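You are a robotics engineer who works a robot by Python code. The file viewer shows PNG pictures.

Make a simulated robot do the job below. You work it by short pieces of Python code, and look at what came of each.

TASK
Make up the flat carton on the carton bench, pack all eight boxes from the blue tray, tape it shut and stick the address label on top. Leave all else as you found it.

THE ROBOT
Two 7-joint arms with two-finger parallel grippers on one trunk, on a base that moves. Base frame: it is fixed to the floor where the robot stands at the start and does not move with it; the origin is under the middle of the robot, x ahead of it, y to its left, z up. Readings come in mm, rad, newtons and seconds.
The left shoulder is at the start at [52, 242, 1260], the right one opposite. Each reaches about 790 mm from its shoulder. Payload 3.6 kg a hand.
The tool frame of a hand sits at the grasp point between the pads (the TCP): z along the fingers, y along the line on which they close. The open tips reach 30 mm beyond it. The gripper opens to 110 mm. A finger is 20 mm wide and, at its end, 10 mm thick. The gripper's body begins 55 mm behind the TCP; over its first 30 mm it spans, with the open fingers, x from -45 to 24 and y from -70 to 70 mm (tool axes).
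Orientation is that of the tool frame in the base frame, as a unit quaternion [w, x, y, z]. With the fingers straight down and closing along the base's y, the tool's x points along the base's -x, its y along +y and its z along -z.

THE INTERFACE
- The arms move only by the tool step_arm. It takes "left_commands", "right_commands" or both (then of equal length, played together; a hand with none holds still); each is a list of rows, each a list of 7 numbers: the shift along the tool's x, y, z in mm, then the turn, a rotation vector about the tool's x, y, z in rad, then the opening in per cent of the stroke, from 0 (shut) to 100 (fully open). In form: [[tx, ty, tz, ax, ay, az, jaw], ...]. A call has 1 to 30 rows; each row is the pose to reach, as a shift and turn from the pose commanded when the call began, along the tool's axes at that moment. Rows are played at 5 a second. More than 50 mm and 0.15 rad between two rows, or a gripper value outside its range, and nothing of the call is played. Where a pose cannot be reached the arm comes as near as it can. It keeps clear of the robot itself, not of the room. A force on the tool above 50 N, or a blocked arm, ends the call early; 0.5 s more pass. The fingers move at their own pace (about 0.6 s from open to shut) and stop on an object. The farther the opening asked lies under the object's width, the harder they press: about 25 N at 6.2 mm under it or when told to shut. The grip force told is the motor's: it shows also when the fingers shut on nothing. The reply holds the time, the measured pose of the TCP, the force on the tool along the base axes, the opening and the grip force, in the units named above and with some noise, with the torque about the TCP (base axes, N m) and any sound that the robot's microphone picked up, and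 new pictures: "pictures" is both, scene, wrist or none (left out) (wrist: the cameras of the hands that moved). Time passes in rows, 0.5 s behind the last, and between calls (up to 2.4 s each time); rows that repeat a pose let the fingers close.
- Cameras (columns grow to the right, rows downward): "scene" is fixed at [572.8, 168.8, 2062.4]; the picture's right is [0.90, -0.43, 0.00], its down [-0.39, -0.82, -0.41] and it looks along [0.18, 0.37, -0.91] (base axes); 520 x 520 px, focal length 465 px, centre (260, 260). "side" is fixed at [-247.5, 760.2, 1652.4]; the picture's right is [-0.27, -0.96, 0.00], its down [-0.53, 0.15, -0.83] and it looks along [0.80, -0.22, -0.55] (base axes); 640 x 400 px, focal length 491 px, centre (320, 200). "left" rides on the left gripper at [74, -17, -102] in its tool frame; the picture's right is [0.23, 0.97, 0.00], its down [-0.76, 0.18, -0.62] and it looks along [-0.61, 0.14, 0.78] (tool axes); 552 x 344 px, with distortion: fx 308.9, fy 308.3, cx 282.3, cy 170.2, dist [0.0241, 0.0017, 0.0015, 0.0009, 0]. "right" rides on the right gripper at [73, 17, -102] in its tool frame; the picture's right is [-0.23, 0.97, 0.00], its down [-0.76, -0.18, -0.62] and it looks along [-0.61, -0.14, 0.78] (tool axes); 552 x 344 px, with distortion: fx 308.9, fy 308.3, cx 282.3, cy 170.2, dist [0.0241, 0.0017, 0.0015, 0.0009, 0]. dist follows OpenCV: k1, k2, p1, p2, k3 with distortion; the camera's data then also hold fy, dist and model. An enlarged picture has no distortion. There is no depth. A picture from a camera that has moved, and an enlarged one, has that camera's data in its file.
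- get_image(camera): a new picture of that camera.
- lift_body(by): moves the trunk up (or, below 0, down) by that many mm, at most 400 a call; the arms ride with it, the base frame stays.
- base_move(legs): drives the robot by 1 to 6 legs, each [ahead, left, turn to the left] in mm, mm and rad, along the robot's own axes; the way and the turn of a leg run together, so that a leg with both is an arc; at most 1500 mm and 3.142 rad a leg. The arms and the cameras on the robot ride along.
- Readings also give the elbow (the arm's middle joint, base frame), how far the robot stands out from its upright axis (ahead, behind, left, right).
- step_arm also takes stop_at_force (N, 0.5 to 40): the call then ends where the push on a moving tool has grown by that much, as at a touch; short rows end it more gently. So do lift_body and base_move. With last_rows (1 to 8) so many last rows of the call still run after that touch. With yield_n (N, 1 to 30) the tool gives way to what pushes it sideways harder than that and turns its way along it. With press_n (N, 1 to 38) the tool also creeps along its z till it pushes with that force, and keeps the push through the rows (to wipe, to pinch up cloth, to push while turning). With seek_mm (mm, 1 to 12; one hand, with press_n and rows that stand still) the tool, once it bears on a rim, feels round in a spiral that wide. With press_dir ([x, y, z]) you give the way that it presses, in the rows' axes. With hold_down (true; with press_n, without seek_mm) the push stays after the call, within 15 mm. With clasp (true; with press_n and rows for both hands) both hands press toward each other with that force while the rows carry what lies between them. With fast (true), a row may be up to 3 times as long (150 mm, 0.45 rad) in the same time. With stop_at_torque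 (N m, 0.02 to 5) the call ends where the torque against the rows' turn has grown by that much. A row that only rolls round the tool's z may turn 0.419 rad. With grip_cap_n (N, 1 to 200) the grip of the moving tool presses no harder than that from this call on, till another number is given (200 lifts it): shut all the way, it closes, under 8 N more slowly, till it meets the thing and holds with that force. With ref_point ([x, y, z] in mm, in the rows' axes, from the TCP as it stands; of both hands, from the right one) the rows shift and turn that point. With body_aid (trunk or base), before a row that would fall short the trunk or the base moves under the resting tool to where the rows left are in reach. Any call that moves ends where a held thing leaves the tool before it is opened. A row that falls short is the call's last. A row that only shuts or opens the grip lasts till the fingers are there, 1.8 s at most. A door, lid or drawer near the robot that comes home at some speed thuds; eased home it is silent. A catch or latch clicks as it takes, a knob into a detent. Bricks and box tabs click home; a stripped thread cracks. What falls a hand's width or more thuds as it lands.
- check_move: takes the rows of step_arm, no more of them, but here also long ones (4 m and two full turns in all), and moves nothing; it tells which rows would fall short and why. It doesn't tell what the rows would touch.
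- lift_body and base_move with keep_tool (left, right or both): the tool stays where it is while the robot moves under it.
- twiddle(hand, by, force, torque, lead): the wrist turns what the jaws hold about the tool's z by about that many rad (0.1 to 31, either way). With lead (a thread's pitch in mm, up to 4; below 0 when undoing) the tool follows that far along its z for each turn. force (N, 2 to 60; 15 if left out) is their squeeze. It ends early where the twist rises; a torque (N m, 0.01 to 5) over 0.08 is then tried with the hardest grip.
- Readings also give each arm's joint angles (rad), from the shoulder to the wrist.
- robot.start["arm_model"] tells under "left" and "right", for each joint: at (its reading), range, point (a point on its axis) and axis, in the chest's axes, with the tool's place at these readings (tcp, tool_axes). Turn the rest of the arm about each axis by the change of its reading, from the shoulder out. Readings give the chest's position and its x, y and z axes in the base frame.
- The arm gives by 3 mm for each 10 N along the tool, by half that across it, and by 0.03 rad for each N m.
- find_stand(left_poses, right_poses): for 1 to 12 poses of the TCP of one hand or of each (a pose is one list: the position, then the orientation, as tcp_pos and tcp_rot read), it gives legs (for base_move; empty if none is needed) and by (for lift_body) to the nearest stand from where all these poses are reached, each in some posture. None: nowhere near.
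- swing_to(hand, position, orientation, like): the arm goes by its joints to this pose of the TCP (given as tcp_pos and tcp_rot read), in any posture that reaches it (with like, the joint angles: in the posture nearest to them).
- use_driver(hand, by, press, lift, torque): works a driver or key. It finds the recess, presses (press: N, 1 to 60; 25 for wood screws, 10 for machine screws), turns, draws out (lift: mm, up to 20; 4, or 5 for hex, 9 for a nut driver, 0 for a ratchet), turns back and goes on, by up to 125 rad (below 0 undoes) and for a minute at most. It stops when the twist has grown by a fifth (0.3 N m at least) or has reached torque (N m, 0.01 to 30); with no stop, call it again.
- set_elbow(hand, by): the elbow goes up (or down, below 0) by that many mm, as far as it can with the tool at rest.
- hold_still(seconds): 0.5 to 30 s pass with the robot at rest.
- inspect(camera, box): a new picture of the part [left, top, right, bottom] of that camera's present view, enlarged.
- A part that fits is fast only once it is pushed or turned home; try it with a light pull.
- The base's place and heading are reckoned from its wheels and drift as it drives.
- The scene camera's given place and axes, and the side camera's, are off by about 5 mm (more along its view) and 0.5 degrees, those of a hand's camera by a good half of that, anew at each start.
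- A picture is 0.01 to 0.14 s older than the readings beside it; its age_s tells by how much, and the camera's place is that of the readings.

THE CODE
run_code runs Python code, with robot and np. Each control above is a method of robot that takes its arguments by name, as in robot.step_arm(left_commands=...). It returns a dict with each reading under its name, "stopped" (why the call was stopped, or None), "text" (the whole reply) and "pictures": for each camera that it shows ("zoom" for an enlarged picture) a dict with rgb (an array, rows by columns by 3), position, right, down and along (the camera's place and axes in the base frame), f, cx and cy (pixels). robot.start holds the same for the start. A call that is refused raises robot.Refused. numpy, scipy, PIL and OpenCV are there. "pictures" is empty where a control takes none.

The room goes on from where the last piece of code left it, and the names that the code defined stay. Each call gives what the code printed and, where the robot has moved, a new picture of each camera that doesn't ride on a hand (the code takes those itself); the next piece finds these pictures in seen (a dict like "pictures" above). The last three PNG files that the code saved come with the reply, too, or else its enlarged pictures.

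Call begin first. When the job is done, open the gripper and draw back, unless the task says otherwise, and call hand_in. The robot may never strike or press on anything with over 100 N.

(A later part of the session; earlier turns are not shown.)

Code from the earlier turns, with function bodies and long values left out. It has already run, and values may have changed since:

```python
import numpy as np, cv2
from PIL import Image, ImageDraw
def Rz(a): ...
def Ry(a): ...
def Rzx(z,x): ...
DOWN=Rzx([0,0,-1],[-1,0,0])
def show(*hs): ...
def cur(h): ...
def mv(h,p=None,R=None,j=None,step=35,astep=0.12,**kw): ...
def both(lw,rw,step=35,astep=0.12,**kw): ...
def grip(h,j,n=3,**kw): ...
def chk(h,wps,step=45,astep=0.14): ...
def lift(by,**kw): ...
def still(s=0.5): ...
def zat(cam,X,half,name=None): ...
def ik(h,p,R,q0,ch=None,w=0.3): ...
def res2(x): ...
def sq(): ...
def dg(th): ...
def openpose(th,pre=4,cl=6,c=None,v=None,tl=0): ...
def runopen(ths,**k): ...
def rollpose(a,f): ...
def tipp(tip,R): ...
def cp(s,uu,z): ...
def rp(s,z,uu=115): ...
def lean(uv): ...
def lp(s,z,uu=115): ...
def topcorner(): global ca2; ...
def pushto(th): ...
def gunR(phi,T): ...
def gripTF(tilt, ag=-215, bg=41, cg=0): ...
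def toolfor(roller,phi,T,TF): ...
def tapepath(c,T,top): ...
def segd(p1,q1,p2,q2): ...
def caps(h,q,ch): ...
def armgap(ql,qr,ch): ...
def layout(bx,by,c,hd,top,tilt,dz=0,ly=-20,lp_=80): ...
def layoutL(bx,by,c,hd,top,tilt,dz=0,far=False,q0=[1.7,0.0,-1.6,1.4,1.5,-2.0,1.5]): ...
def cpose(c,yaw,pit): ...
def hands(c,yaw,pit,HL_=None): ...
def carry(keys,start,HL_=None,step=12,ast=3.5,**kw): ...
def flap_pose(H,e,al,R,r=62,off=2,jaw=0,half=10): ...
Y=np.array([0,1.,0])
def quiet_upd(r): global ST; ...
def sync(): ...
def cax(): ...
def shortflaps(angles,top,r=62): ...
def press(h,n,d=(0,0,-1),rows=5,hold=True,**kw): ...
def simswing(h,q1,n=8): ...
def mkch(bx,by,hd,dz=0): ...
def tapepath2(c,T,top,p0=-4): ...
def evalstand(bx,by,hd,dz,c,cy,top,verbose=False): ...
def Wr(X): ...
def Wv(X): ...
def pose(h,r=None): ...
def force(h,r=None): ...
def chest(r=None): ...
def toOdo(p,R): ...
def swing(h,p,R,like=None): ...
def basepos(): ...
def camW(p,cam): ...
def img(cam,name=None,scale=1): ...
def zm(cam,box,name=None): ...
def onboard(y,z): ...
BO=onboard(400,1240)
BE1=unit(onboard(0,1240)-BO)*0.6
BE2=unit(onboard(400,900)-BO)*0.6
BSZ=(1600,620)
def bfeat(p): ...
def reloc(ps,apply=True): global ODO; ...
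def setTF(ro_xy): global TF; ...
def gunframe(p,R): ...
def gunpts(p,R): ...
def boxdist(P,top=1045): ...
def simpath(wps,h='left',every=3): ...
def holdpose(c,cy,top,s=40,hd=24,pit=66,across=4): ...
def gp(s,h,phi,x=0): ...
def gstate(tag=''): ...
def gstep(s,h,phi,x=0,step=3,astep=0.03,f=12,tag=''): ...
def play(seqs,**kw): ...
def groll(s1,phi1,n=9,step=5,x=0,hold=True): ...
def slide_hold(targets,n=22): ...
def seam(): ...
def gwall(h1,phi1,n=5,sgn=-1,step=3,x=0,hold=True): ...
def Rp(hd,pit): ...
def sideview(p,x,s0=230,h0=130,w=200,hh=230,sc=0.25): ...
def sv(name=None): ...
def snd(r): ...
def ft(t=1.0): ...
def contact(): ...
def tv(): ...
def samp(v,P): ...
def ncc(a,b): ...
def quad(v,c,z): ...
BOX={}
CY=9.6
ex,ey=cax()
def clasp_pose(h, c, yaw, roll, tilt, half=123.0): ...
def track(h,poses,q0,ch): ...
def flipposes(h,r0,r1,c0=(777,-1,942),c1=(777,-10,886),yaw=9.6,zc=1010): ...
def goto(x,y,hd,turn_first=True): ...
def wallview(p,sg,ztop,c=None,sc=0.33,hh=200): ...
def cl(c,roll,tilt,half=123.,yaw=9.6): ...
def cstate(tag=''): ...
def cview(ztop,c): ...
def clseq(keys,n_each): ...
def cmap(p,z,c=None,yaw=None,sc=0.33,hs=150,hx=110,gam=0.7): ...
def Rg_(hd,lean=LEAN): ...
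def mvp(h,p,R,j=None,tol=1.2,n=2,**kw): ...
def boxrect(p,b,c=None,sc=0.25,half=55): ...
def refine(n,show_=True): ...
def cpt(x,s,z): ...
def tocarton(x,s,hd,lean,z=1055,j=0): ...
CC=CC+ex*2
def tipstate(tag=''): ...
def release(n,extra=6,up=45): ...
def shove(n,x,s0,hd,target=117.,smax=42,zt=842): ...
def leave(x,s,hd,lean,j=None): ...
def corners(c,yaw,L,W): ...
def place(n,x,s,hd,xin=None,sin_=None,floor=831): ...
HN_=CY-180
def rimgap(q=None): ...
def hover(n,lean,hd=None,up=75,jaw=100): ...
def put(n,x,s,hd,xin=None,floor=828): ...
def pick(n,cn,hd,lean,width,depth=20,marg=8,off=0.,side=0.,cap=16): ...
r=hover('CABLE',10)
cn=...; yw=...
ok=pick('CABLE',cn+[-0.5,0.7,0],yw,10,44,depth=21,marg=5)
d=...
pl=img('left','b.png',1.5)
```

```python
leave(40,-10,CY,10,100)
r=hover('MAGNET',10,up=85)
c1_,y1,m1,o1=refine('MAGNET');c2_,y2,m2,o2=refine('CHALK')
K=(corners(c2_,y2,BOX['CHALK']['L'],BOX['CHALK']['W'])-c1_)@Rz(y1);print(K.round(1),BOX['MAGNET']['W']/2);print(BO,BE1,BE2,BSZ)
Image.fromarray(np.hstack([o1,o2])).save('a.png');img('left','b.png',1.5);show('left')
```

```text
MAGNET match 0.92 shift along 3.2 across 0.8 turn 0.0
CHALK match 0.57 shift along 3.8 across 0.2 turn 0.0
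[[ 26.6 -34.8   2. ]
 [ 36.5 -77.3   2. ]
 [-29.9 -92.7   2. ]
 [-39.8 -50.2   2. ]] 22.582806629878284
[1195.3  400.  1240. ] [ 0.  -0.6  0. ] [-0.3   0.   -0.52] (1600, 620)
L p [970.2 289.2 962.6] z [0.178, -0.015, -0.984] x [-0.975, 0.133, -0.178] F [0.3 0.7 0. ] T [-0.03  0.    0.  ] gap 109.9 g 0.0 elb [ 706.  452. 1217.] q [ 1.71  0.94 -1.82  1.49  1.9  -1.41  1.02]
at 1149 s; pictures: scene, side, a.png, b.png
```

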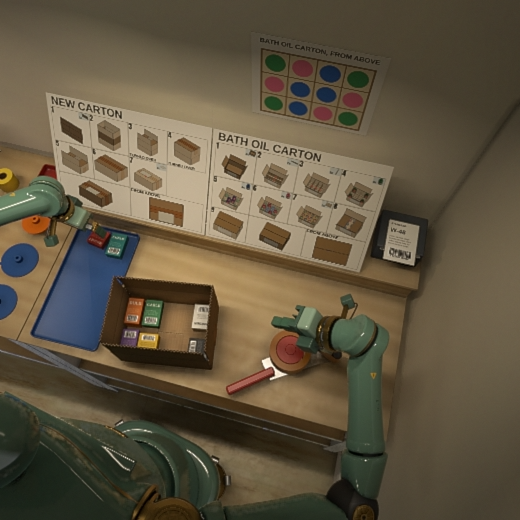

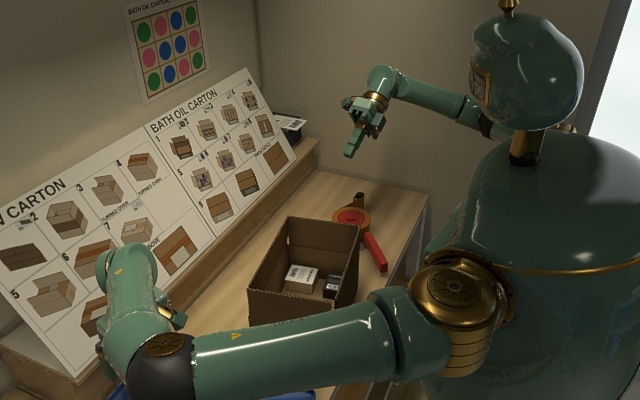

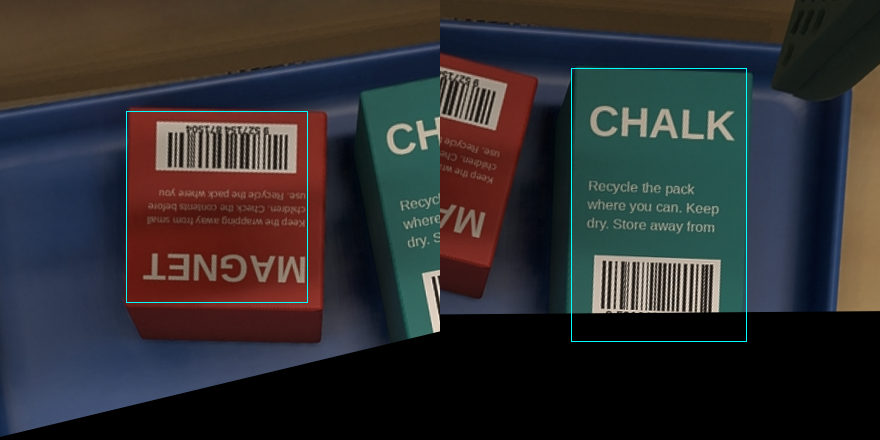

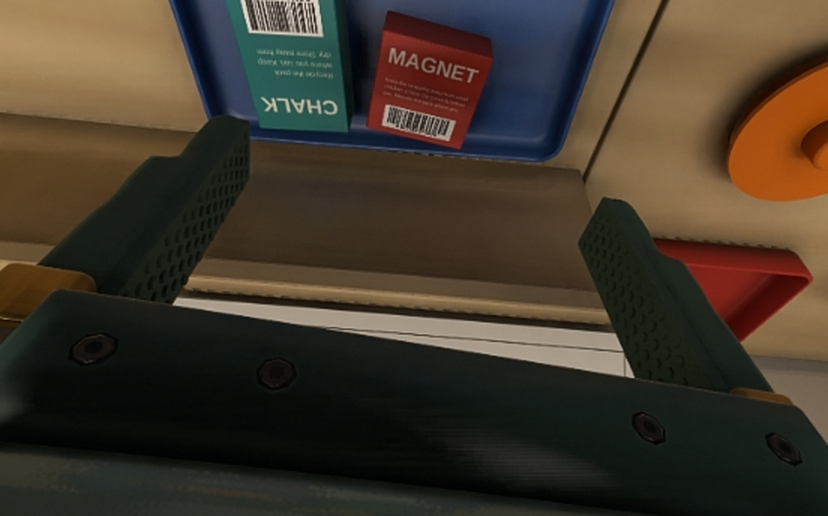

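```python
cM=BOX['MAGNET']['c']+Rz(y1)@[3.25,-1.75,0];yM=y1-1.3
ok=pick('CHALK',c2_+Rz(y2)@[0,-0.4,0],y2,2,44.5,depth=20,marg=3.5,off=-12)
img('left','b.png',1.5)
if ok:
    d=put('CHALK',-30,-16.5,HN_,xin=-28,floor=826)
    img('left','a.png',1.5)
```

```text
tip err [-0.6  0.8  0. ] gap 50.9
closed gap 44.8 g 14.6 F [0.  0.  0.5]
  8mm: gap 44.8 F [ 0.11  0.49 -0.6 ]
lifted gap 44.8 F [ 0.62 -0.26 -0.2 ] {'depth': np.float64(20.17883052123102), 'off': -12, 'lean': 2, 'W': 44.8}
elbow raised 69.0
in tip x -29.7 s -15.8 z 914.0 gap 44.3 F [-0.7  0.2 -0.7]
low tip x -30.7 s -16.9 z 877.2 gap 44.3 F [-0.2  0.1  0.8]
STOPPED stopped in row 17 (left hand): the force on the tool changed by as much as was asked; the 
touch (expected 831.8) tip x -31.2 s -15.9 z 833.7 gap 44.3 F [ 0.  -0.2  0. ]
d 1.8991093045041225 78.0
at 1184 s; pictures: scene, side, b.png, a.png
```

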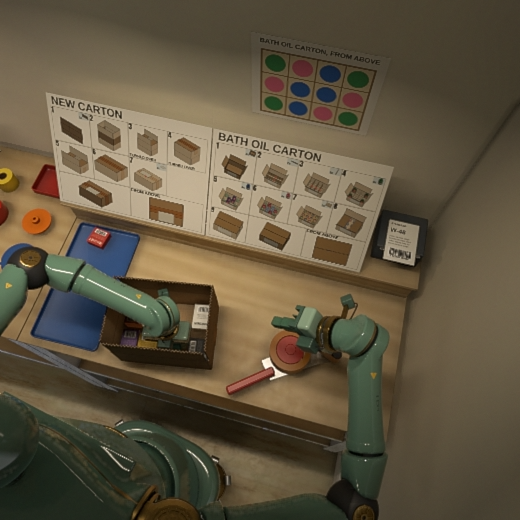

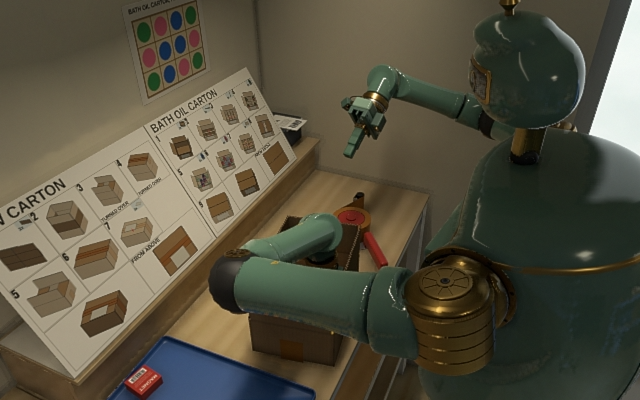

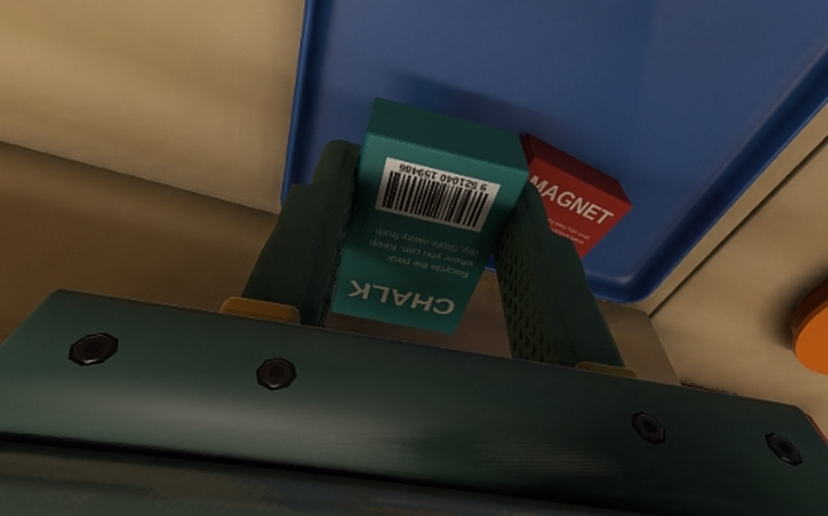

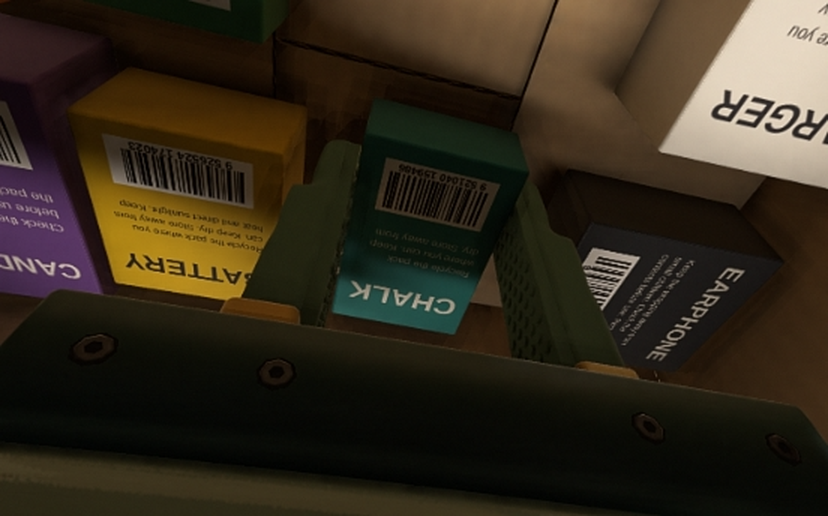

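```python
release('CHALK',extra=6,up=45)
leave(-32,-16,HN_,2,100)
r=hover('MAGNET',10,up=80)
cn,yw,mx,o=refine('MAGNET');Image.fromarray(o).save('a.png')
cM=cn+Rz(yw)@[0,-2.5,0]
if mx>0.5 and np.linalg.norm(cn-BOX['MAGNET']['c'])<9:
    ok=pick('MAGNET',cM,yw-1.3,10,49.5,depth=19.5,marg=6)
img('left','b.png',1.5);
```

```text
open tip x -31.4 s -15.8 z 833.3 gap 52.9 F [ 0.2 -0.5  0.2]
up tip x -30.9 s -15.1 z 878.2 gap 52.9 F [-0.1  0.1 -0.4]
MAGNET match 0.91 shift along 4.0 across -0.2 turn 0.0
tip err [-0.7  0.6 -0.5] gap 62.0
closed gap 49.5 g 14.5 F [-0.5  1.2  0.7]
  8mm: gap 49.5 F [-0.32  0.52  0.  ]
lifted gap 49.5 F [ 0.63  0.8  -0.7 ] {'depth': np.float64(18.428869968111144), 'off': 0.0, 'lean': 10, 'W': 49.5}
at 1215 s; pictures: scene, side, a.png, b.png
```

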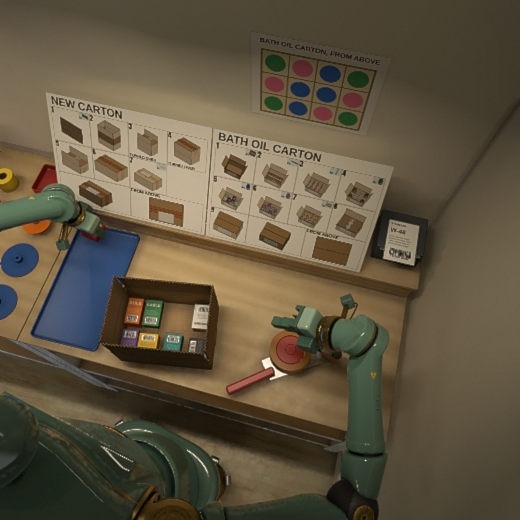

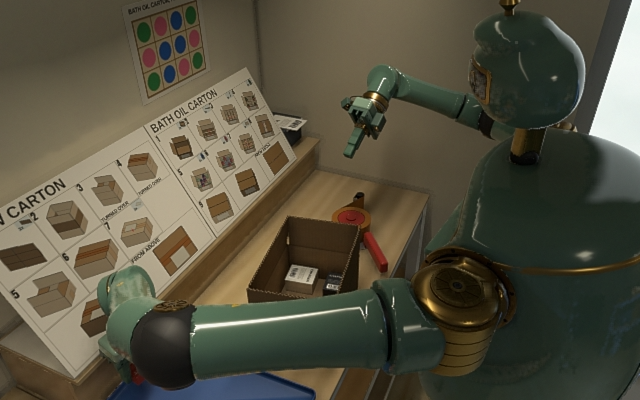

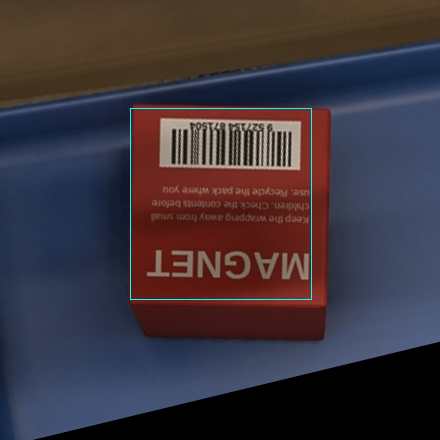

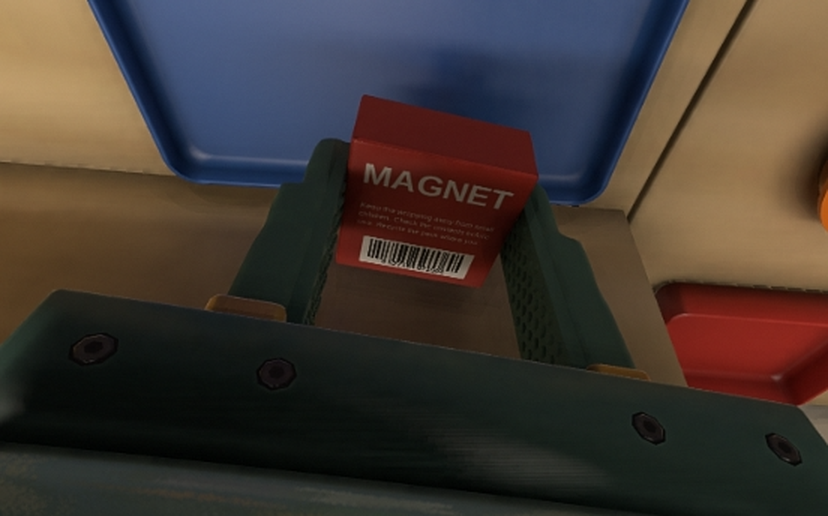

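```python
d=put('MAGNET',40,-14,CY,floor=826)
if d is not None and -8<d<7:
    release('MAGNET',extra=6,up=48)
    leave(40,-14,CY,10,0)
    mv('left',np.array([790,260,1090.]),Rg_(0,10),0)
    cz=zat('scene',np.r_[CC[:2],930],75,'a.png')
```

```text
in tip x 41.3 s -12.6 z 914.6 gap 49.5 F [-0.4  0.3 -0.9]
low tip x 38.8 s -14.8 z 877.1 gap 49.5 F [-1.   0.3 -0.3]
STOPPED stopped in row 17 (left hand): the force on the tool changed by as much as was asked; the 
touch (expected 831.6) tip x 39.0 s -13.7 z 832.0 gap 49.5 F [-0.   0.2 -0.7]
d 0.38767726904472966 91.0
open tip x 38.3 s -13.9 z 829.4 gap 57.1 F [ 0.4  0.5 -0.1]
up tip x 39.6 s -14.7 z 879.9 gap 57.1 F [-0.3  0.2  0.3]
at 1246 s; pictures: scene, side, a.png
```

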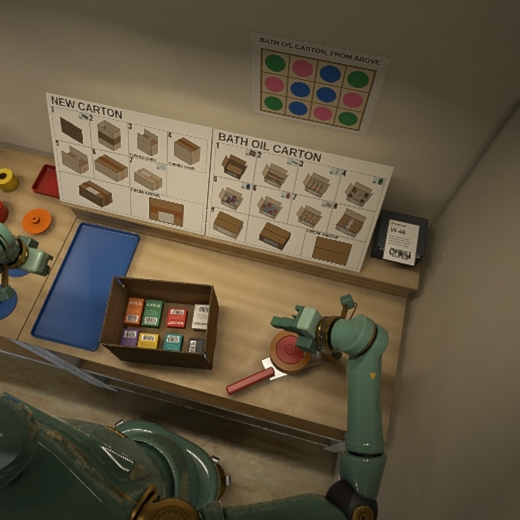

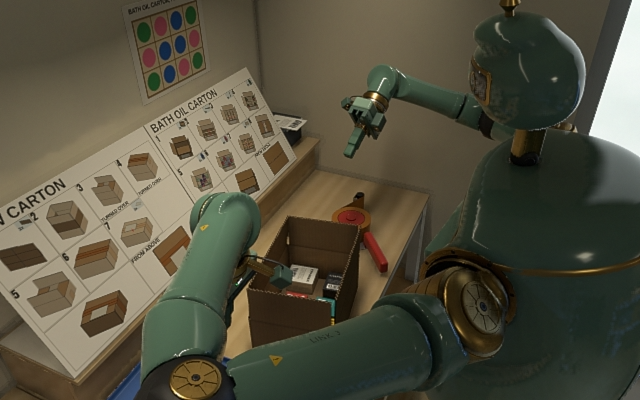

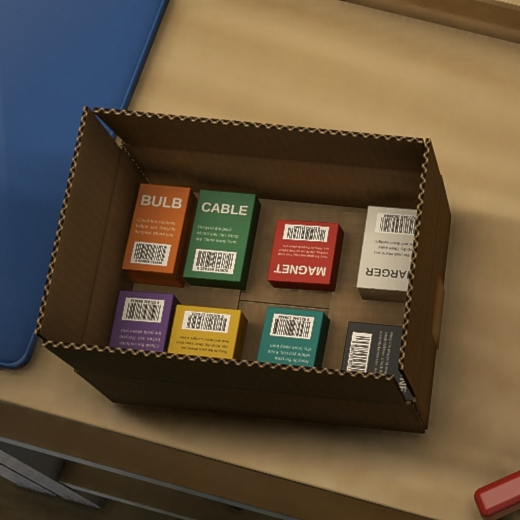

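```python
import linecache
grip('left',0,n=2,grip_cap_n=200)
goto(250,0,0);lift(-25);show();print(chest()[0].round())
TOP=924.
Image.fromarray(cmap(zat('scene',np.r_[CC[:2],950],75),1007)).save('a.png')
ch=chest()
pR_=np.array([730,-260,1110.]);RR_=Rz(45)@Ry(-25)@DOWN
q,e=ik('right',pR_,RR_,np.array([1.5,0.8,-1.5,1.8,1.9,-1.7,0.8]),ch);print(q.round(2),e);simswing('right',q,10)
```

```text
(array([248.6,  -0.1]), np.float64(0.06)) None
L p [ 632.   302.6 1064.4] z [0.168, 0.027, -0.985] x [-0.97, -0.175, -0.17] F [-0.3  0.2 -0.4] T [-0.04 -0.    0.01] gap 0.1 g 19.5 elb [ 430.  531. 1224.] q [ 1.99  1.27 -1.66  2.31  2.22 -1.93  1.84]
R p [ 742.7 -256.3 1083.3] z [-0.006, 0.799, -0.601] x [1.0, 0.006, -0.002] F [ 0.1  0.2 -0.1] T [ 0.04 -0.   -0.03] gap 0.1 g 20.0 elb [ 469. -504. 1127.] q [ 1.19  1.05 -0.84  1.62 -1.5   1.69 -0.02]
[ 297.   -0. 1197.]
[ 1.69  1.13 -1.25  2.    2.16 -1.69  0.61] 0.00023201741936579648
  tip [ 741. -232. 1066.] cam [ 816. -337. 1145.] elb [ 479. -502. 1126.] wr [ 743. -408. 1198.]
  tip [ 763. -187. 1144.] cam [ 821. -319. 1191.] elb [ 480. -503. 1135.] wr [ 738. -395. 1211.]
  tip [ 788. -171. 1226.] cam [ 826. -317. 1227.] elb [ 482. -504. 1143.] wr [ 732. -384. 1223.]
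  tip [ 821. -182. 1291.] cam [ 831. -326. 1245.] elb [ 482. -505. 1152.] wr [ 726. -373. 1235.]
  tip [ 860. -210. 1318.] cam [ 831. -337. 1241.] elb [ 482. -506. 1161.] wr [ 719. -362. 1245.]
  tip [ 893. -238. 1302.] cam [ 820. -342. 1220.] elb [ 482. -507. 1169.] wr [ 711. -352. 1254.]
  tip [ 903. -254. 1250.] cam [ 793. -340. 1192.] elb [ 481. -509. 1177.] wr [ 702. -342. 1263.]
  tip [ 879. -255. 1182.] cam [ 750. -334. 1170.] elb [ 480. -510. 1185.] wr [ 693. -333. 1270.]
  tip [ 820. -250. 1121.] cam [ 700. -332. 1163.] elb [ 478. -511. 1193.] wr [ 683. -325. 1277.]
  tip [ 739. -251. 1083.] cam [ 652. -338. 1171.] elb [ 476. -512. 1201.] wr [ 673. -317. 1282.]
at 1250 s; pictures: scene, side, a.png
```

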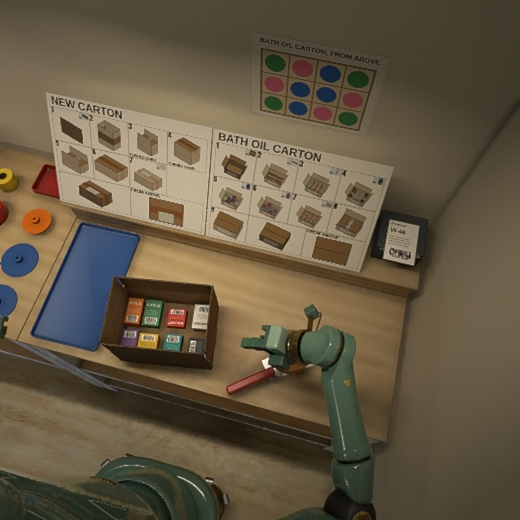

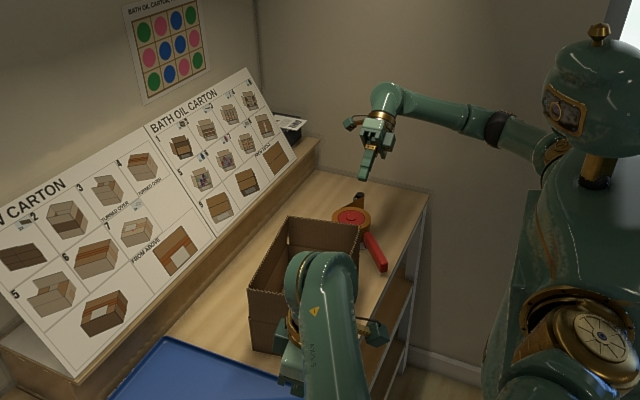

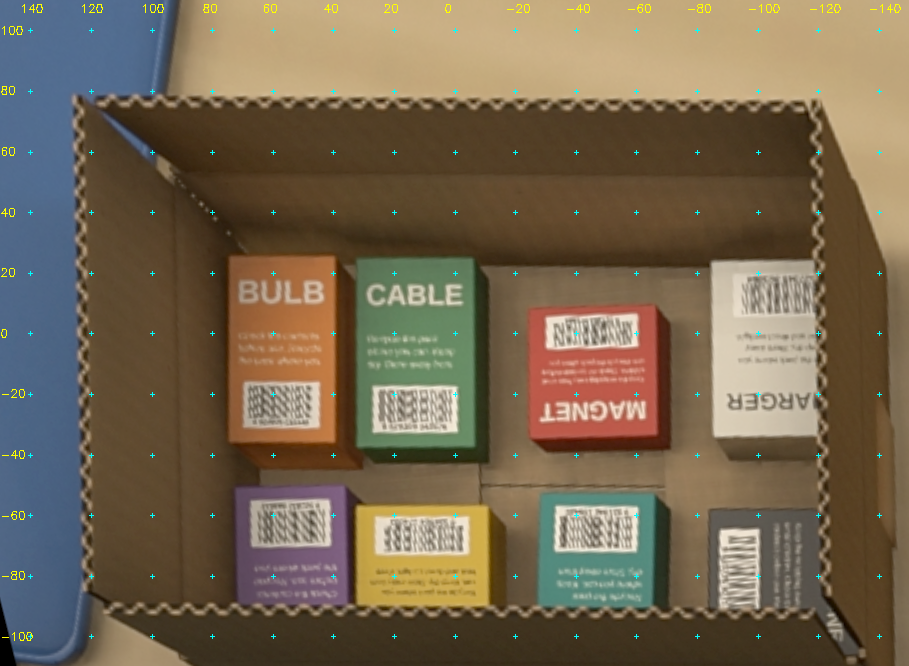

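```python
swing('right',pR_,RR_,like=q);show('right')
CC=np.array([777,-11.5,0.])+ey*1.5+ex*0.0
ZH=920.5
HF=cpt(86.5,12,ZH);HN=cpt(-86.5,-12,ZH)
RsF=Rz(CY)@Rzx([0.25,-0.45,-0.86],Y);RsN=Rz(CY)@Rzx([0.0,0.45,-0.89],-Y)
angs=[-18,-6,0,10,20,30,38,45]
fl=[flap_pose(HF,ex,a,RsF,r=66) for a in angs];fr=[flap_pose(HN,-ex,a+(6 if a<0 else 0),RsN,r=66) for a in angs]
wl=[(fl[0][0]+[0,40,90],RsF,0),fl[0]];wr=[(fr[0][0]+[0,-40,90],RsN,0),fr[0]]
print(chk('left',wl+fl),chk('right',wr+fr));print(fl[0][0],fr[0][0])
```

```text
R p [ 729.  -259.7 1109.6] z [0.3, 0.299, -0.906] x [-0.641, -0.64, -0.424] F [ 0.4 -0.3  0.3] T [-0.02  0.01  0.02] gap 0.1 g 19.5 elb [ 468. -514. 1203.] q [ 1.7   1.14 -1.26  2.    2.17 -1.69  0.61]
every row is in reach every row is in reach
[ 818.92   22.94 1005.26] [ 721.52  -45.26 1009.19]
at 1255 s; pictures: scene, side
```

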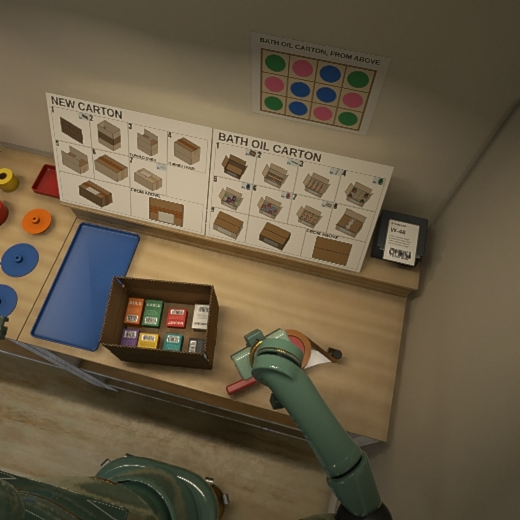

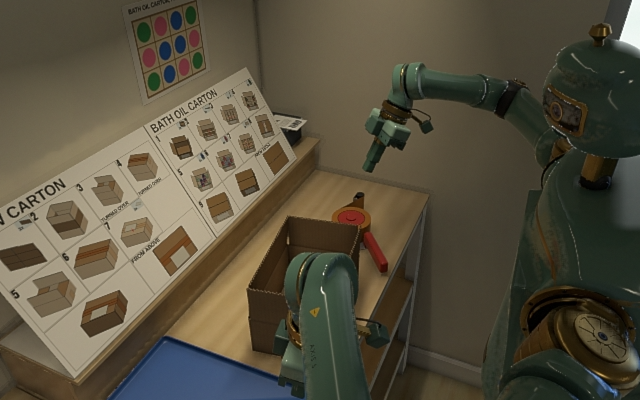

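```python
HF=cpt(86.5,20,ZH);HN=cpt(-86.5,-20,ZH)
fl=[flap_pose(HF,ex,a,RsF,r=66) for a in angs];fr=[flap_pose(HN,-ex,a+(6 if a<0 else 0),RsN,r=66) for a in angs]
wl=[(fl[0][0]+[0,40,90],RsF,0),fl[0]];wr=[(fr[0][0]+[0,-40,90],RsN,0),fr[0]]
both(wl[:1],wr[:1]);sync();r=both(wl[1:],wr[1:],step=12,stop_at_force=4);show()
if not r['stopped']:
    for a,l,r_ in zip(angs[1:],fl[1:],fr[1:]):
        r=both([l],[r_],step=4,stop_at_force=8);print(a,(force('left')@Rz(CY)).round(1),(force('right')@Rz(CY)).round(1))
        if r['stopped']: break
    still(2.5);print((force('left')@Rz(CY)).round(1),(force('right')@Rz(CY)).round(1))
img('left','b.png',1.5);img('right','c.png',1.5);
```

```text
L p [ 816.5   32.1 1005.5] z [0.323, -0.398, -0.859] x [-0.027, 0.903, -0.429] F [-0.4 -0.1 -0.3] T [-0.01  0.02  0.02] gap 0.1 g 19.4 elb [ 600.  347. 1137.] q [ 1.48  0.45 -1.33  1.6   1.64 -1.4   0.06]
R p [ 723.4  -53.5 1009.5] z [-0.077, 0.445, -0.892] x [0.146, -0.88, -0.452] F [-0.5  0.5 -0.1] T [-0.    0.04  0.01] gap 0.1 g 19.6 elb [ 578. -383. 1125.] q [ 1.42  0.55 -1.23  1.74  2.13 -1.68 -0.1 ]
-6 [0.1 0.3 0.1] [ 0.2 -0.3  0.6]
0 [-0.7  0.3 -0.8] [ 1.2 -0.9 -0.4]
10 [-3.4 -1.6 -1.7] [ 3.4  1.9 -1.3]
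20 [-6.9 -1.4 -2.6] [ 5.8  2.1 -3. ]
30 [-7.9 -2.2 -1.8] [ 7.7  2.5 -2.3]
38 [-7.3 -0.8 -1. ] [ 7.   2.1 -1.7]
45 [-6.9 -1.3  0.2] [ 8.4  1.  -0.6]
[-4.7 -2.3  0.3] [ 6.9  0.1 -0.5]
at 1273 s; pictures: scene, side, b.png, c.png
```

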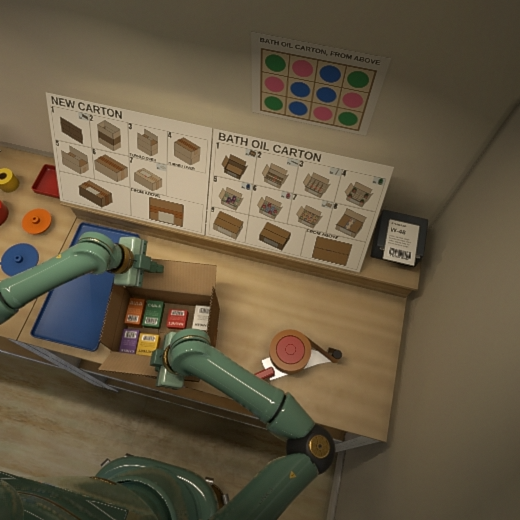

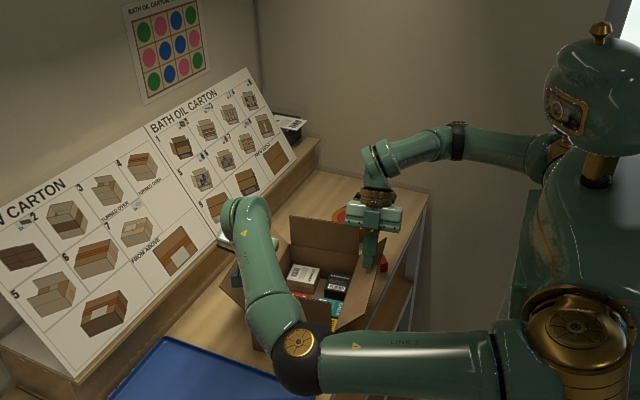

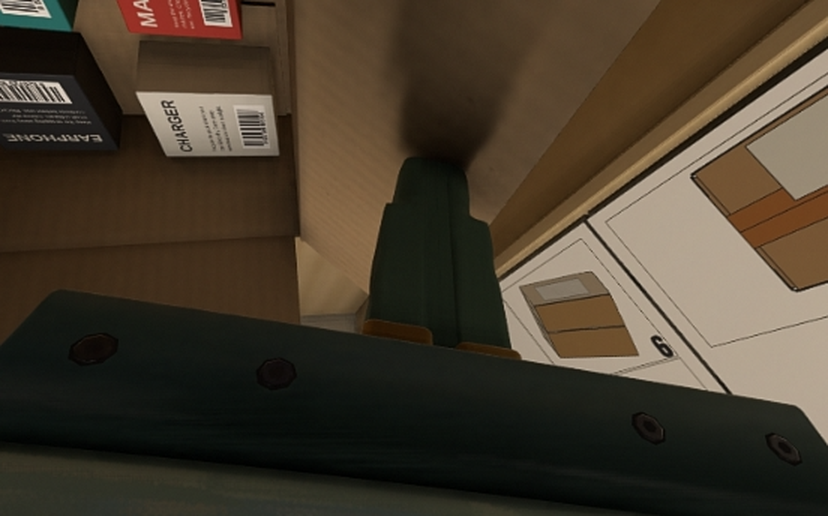

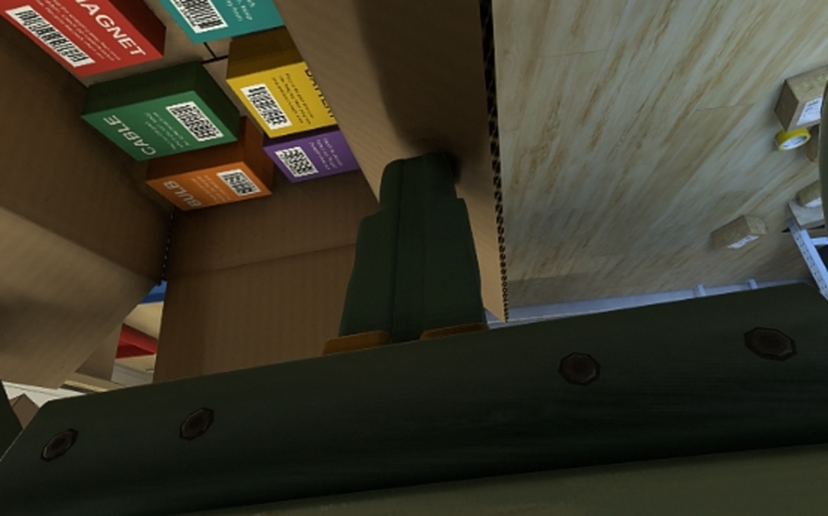

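```python
r=both(fl[::-1][1:6],fr[::-1][1:6],step=6);print((force('left')@Rz(CY)).round(1),(force('right')@Rz(CY)).round(1))
r=both([fl[1],(fl[1][0]+[-10,50,90],RsF,0),(np.array([760,230,1090.]),RsF,0)],[fr[1],(fr[1][0]+[10,-50,90],RsN,0),(np.array([780,-230,1090.]),RsN,0)],step=20)
cz=zat('scene',np.r_[CC[:2],950],80,'b.png')
Image.fromarray(np.vstack([cmap(cz,1005,hx=130),cmap(cz,821,hx=110)])).save('a.png')
```

```text
[-0.3  0.4  0.2] [ 0.7 -0.4  0.1]
at 1279 s; pictures: scene, side, b.png, a.png
```

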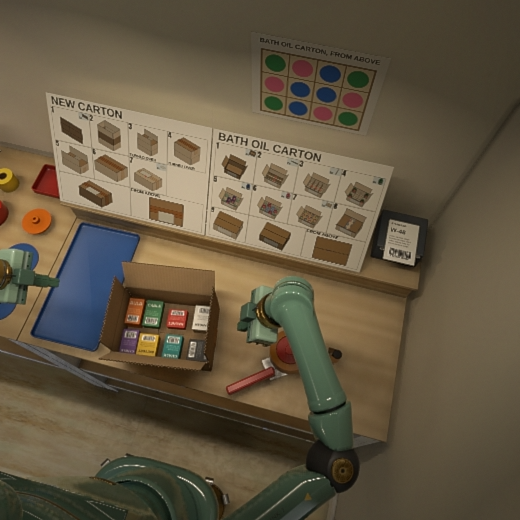

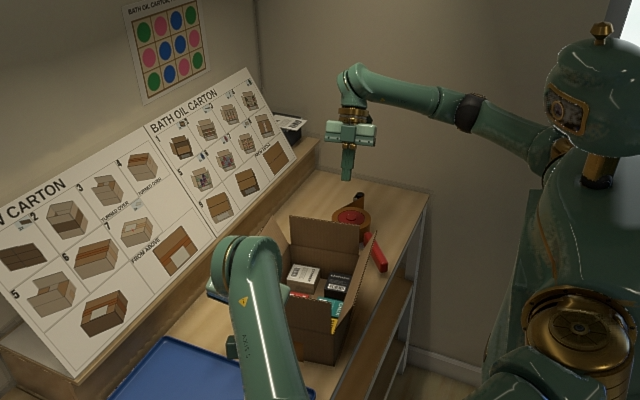

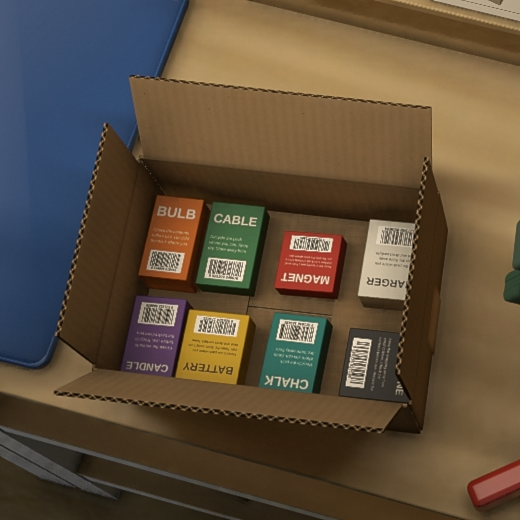

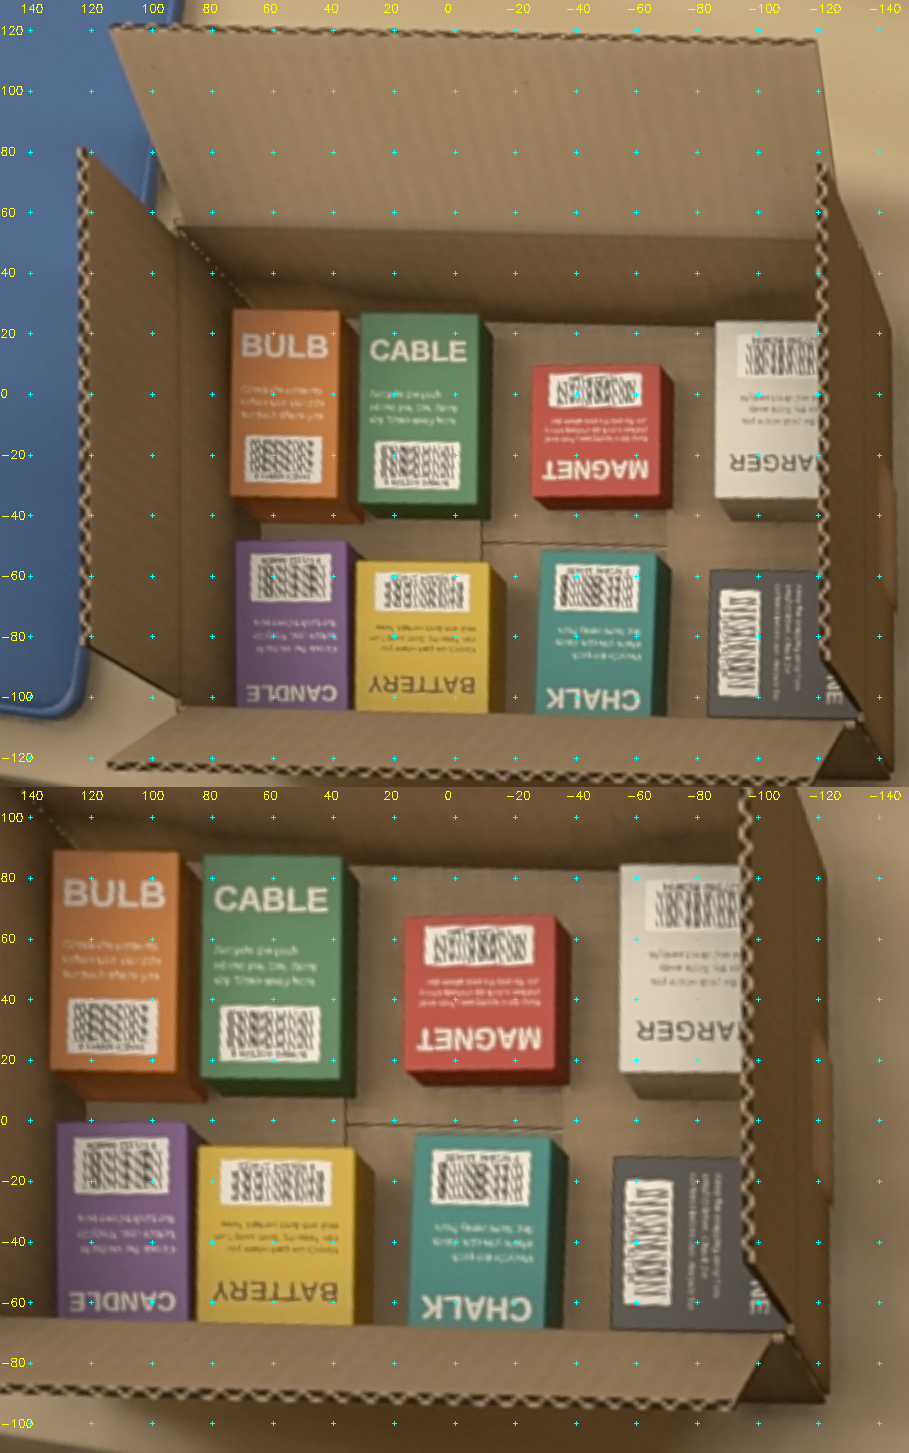

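```python
CC=CC-ex*2+ey*0.5;CY=8.9;ex,ey=cax()
angs=[-14,0,15,30,45,60,75,90,105,115,122,127,131]
fl,fr=shortflaps(angs,925.5)
wl=[(fl[0][0]+[0,25,60],fl[0][1],0),fl[0]];wr=[(fr[0][0]+[0,-25,60],fr[0][1],0),fr[0]]
tl=chk('left',wl+fl);tr=chk('right',wr+fr);print(tl,tr)
if 'short' not in tl+tr:
    both(wl[:1],wr[:1]);sync();r=both(wl[1:],wr[1:],step=12,stop_at_force=4)
    if not r['stopped']:
        for a,l,r_ in zip(angs[1:],fl[1:],fr[1:]):
            r=both([l],[r_],step=5,stop_at_force=8);print(a,(force('left')@Rz(CY)).round(1),(force('right')@Rz(CY)).round(1))
            if r['stopped'] or max(np.linalg.norm(force('left')),np.linalg.norm(force('right')))>13: break
        still(2);show()
img('left','b.png',1.5);img('right','c.png',1.5);
```

```text
every row is in reach every row is in reach
0 [ 0.3 -0.7 -0.1] [-0.3 -1.2 -0.3]
15 [0.5 3.1 0.6] [ 0.3 -3.2  1.3]
30 [0.  3.8 1.3] [-0.5 -4.3  1.3]
45 [0.2 3.4 0.2] [-1.  -4.6  1.1]
60 [0.4 4.3 2.3] [-0.9 -3.4  1.8]
75 [0.9 2.8 3.1] [-1.2 -3.4  3.1]
90 [1.  2.8 3.9] [-1.  -2.8  3.4]
105 [1.4 1.  3.8] [-0.8 -1.7  3.2]
115 [0.5 0.8 5.5] [-0.3 -0.4  4.3]
122 [-0.1 -1.1  4.7] [1.3 0.6 3.6]
127 [ 0.4 -1.9  2.6] [0.6 2.3 2.9]
131 [ 0.2 -2.1  3.8] [0.3 2.  2.9]
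L p [760.2  62.1 917. ] z [0.143, -0.233, -0.962] x [-0.123, 0.96, -0.251] F [ 0.8 -2.2  3.9] T [-0.08 -0.01 -0.02] gap 0.1 g 19.7 elb [ 591.  357. 1108.] q [ 1.39  0.48 -1.44  1.66  1.7  -1.55  0.2 ]
R p [783.5 -83.1 914.4] z [0.063, 0.259, -0.964] x [0.168, -0.955, -0.245] F [-0.1  1.6  2.7] T [ 0.05  0.03 -0.04] gap 0.1 g 19.6 elb [ 584. -359. 1091.] q [ 1.31  0.47 -1.29  1.51  1.8  -1.66 -0.26]
at 1299 s; pictures: scene, side, b.png, c.png
```

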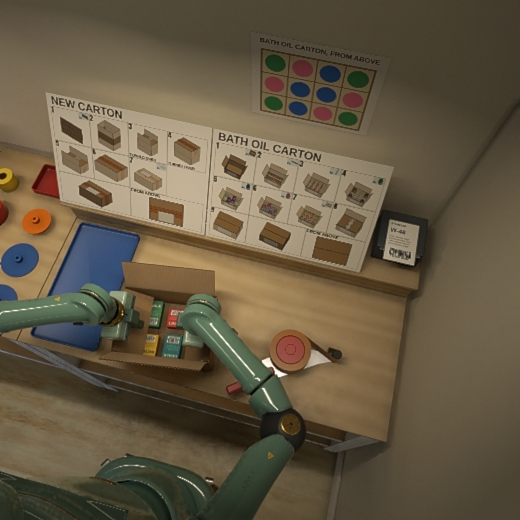

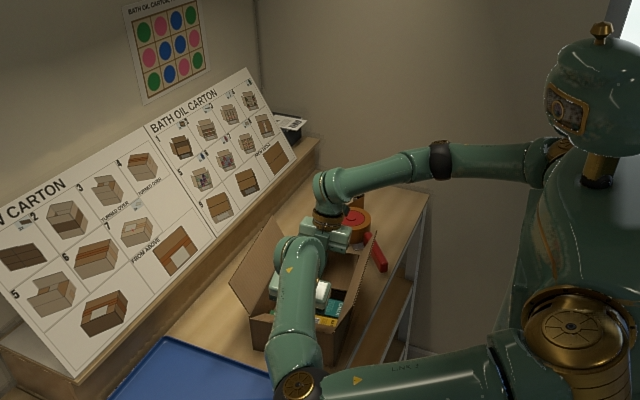

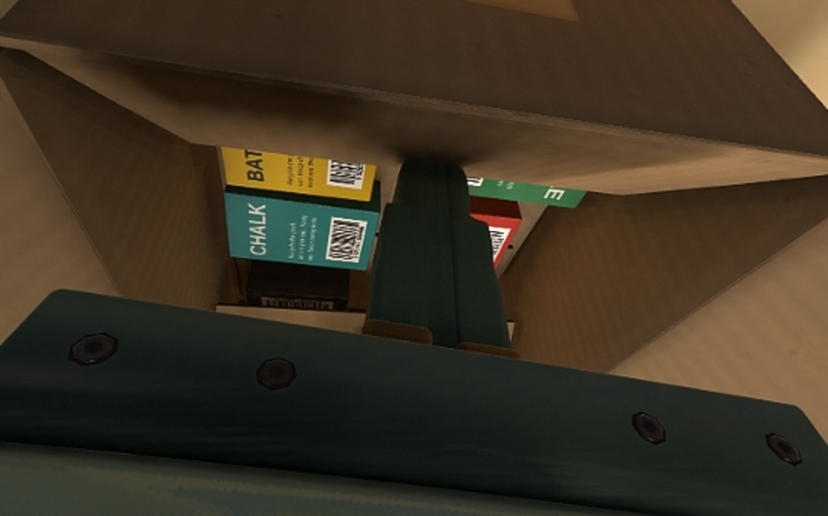

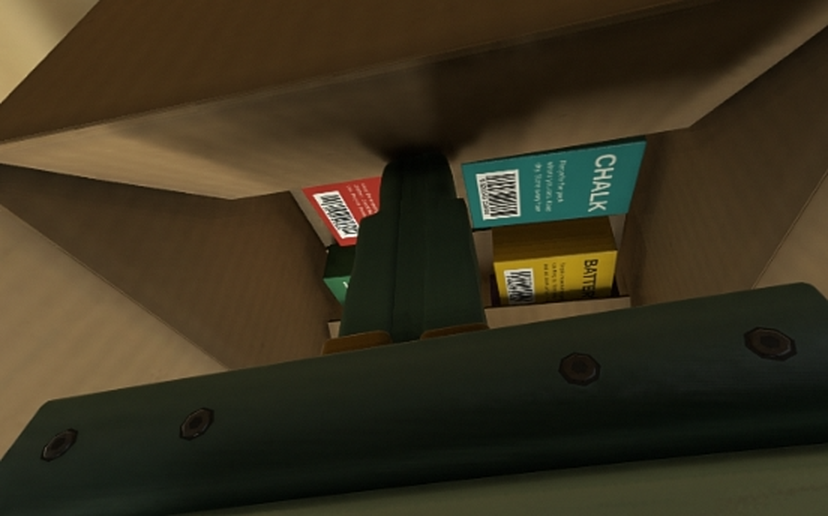

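```python
r=both(fl[::-1][1:8],fr[::-1][1:8],step=10)
r=both([(cur('left')[0]+[0,60,60],fl[0][1],0)],[(cur('right')[0]+[0,-60,60],fr[0][1],0)],step=20);still(1.5)
pl=img('left','b.png',1.5);pr=img('right');cb=zat('side',cpt(0,0,930),95,'c.png')
r=both([(np.array([760,230,1060.]),fl[0][1],0)],[(np.array([740,-250,1060.]),fr[0][1],0)],step=30)
cz=zat('scene',np.r_[CC[:2],950],80)
Image.fromarray(np.vstack([cmap(cz,920.5),cmap(cb,920.5)])).save('a.png')
```

```text
at 1306 s; pictures: scene, side, b.png, c.png, a.png
```

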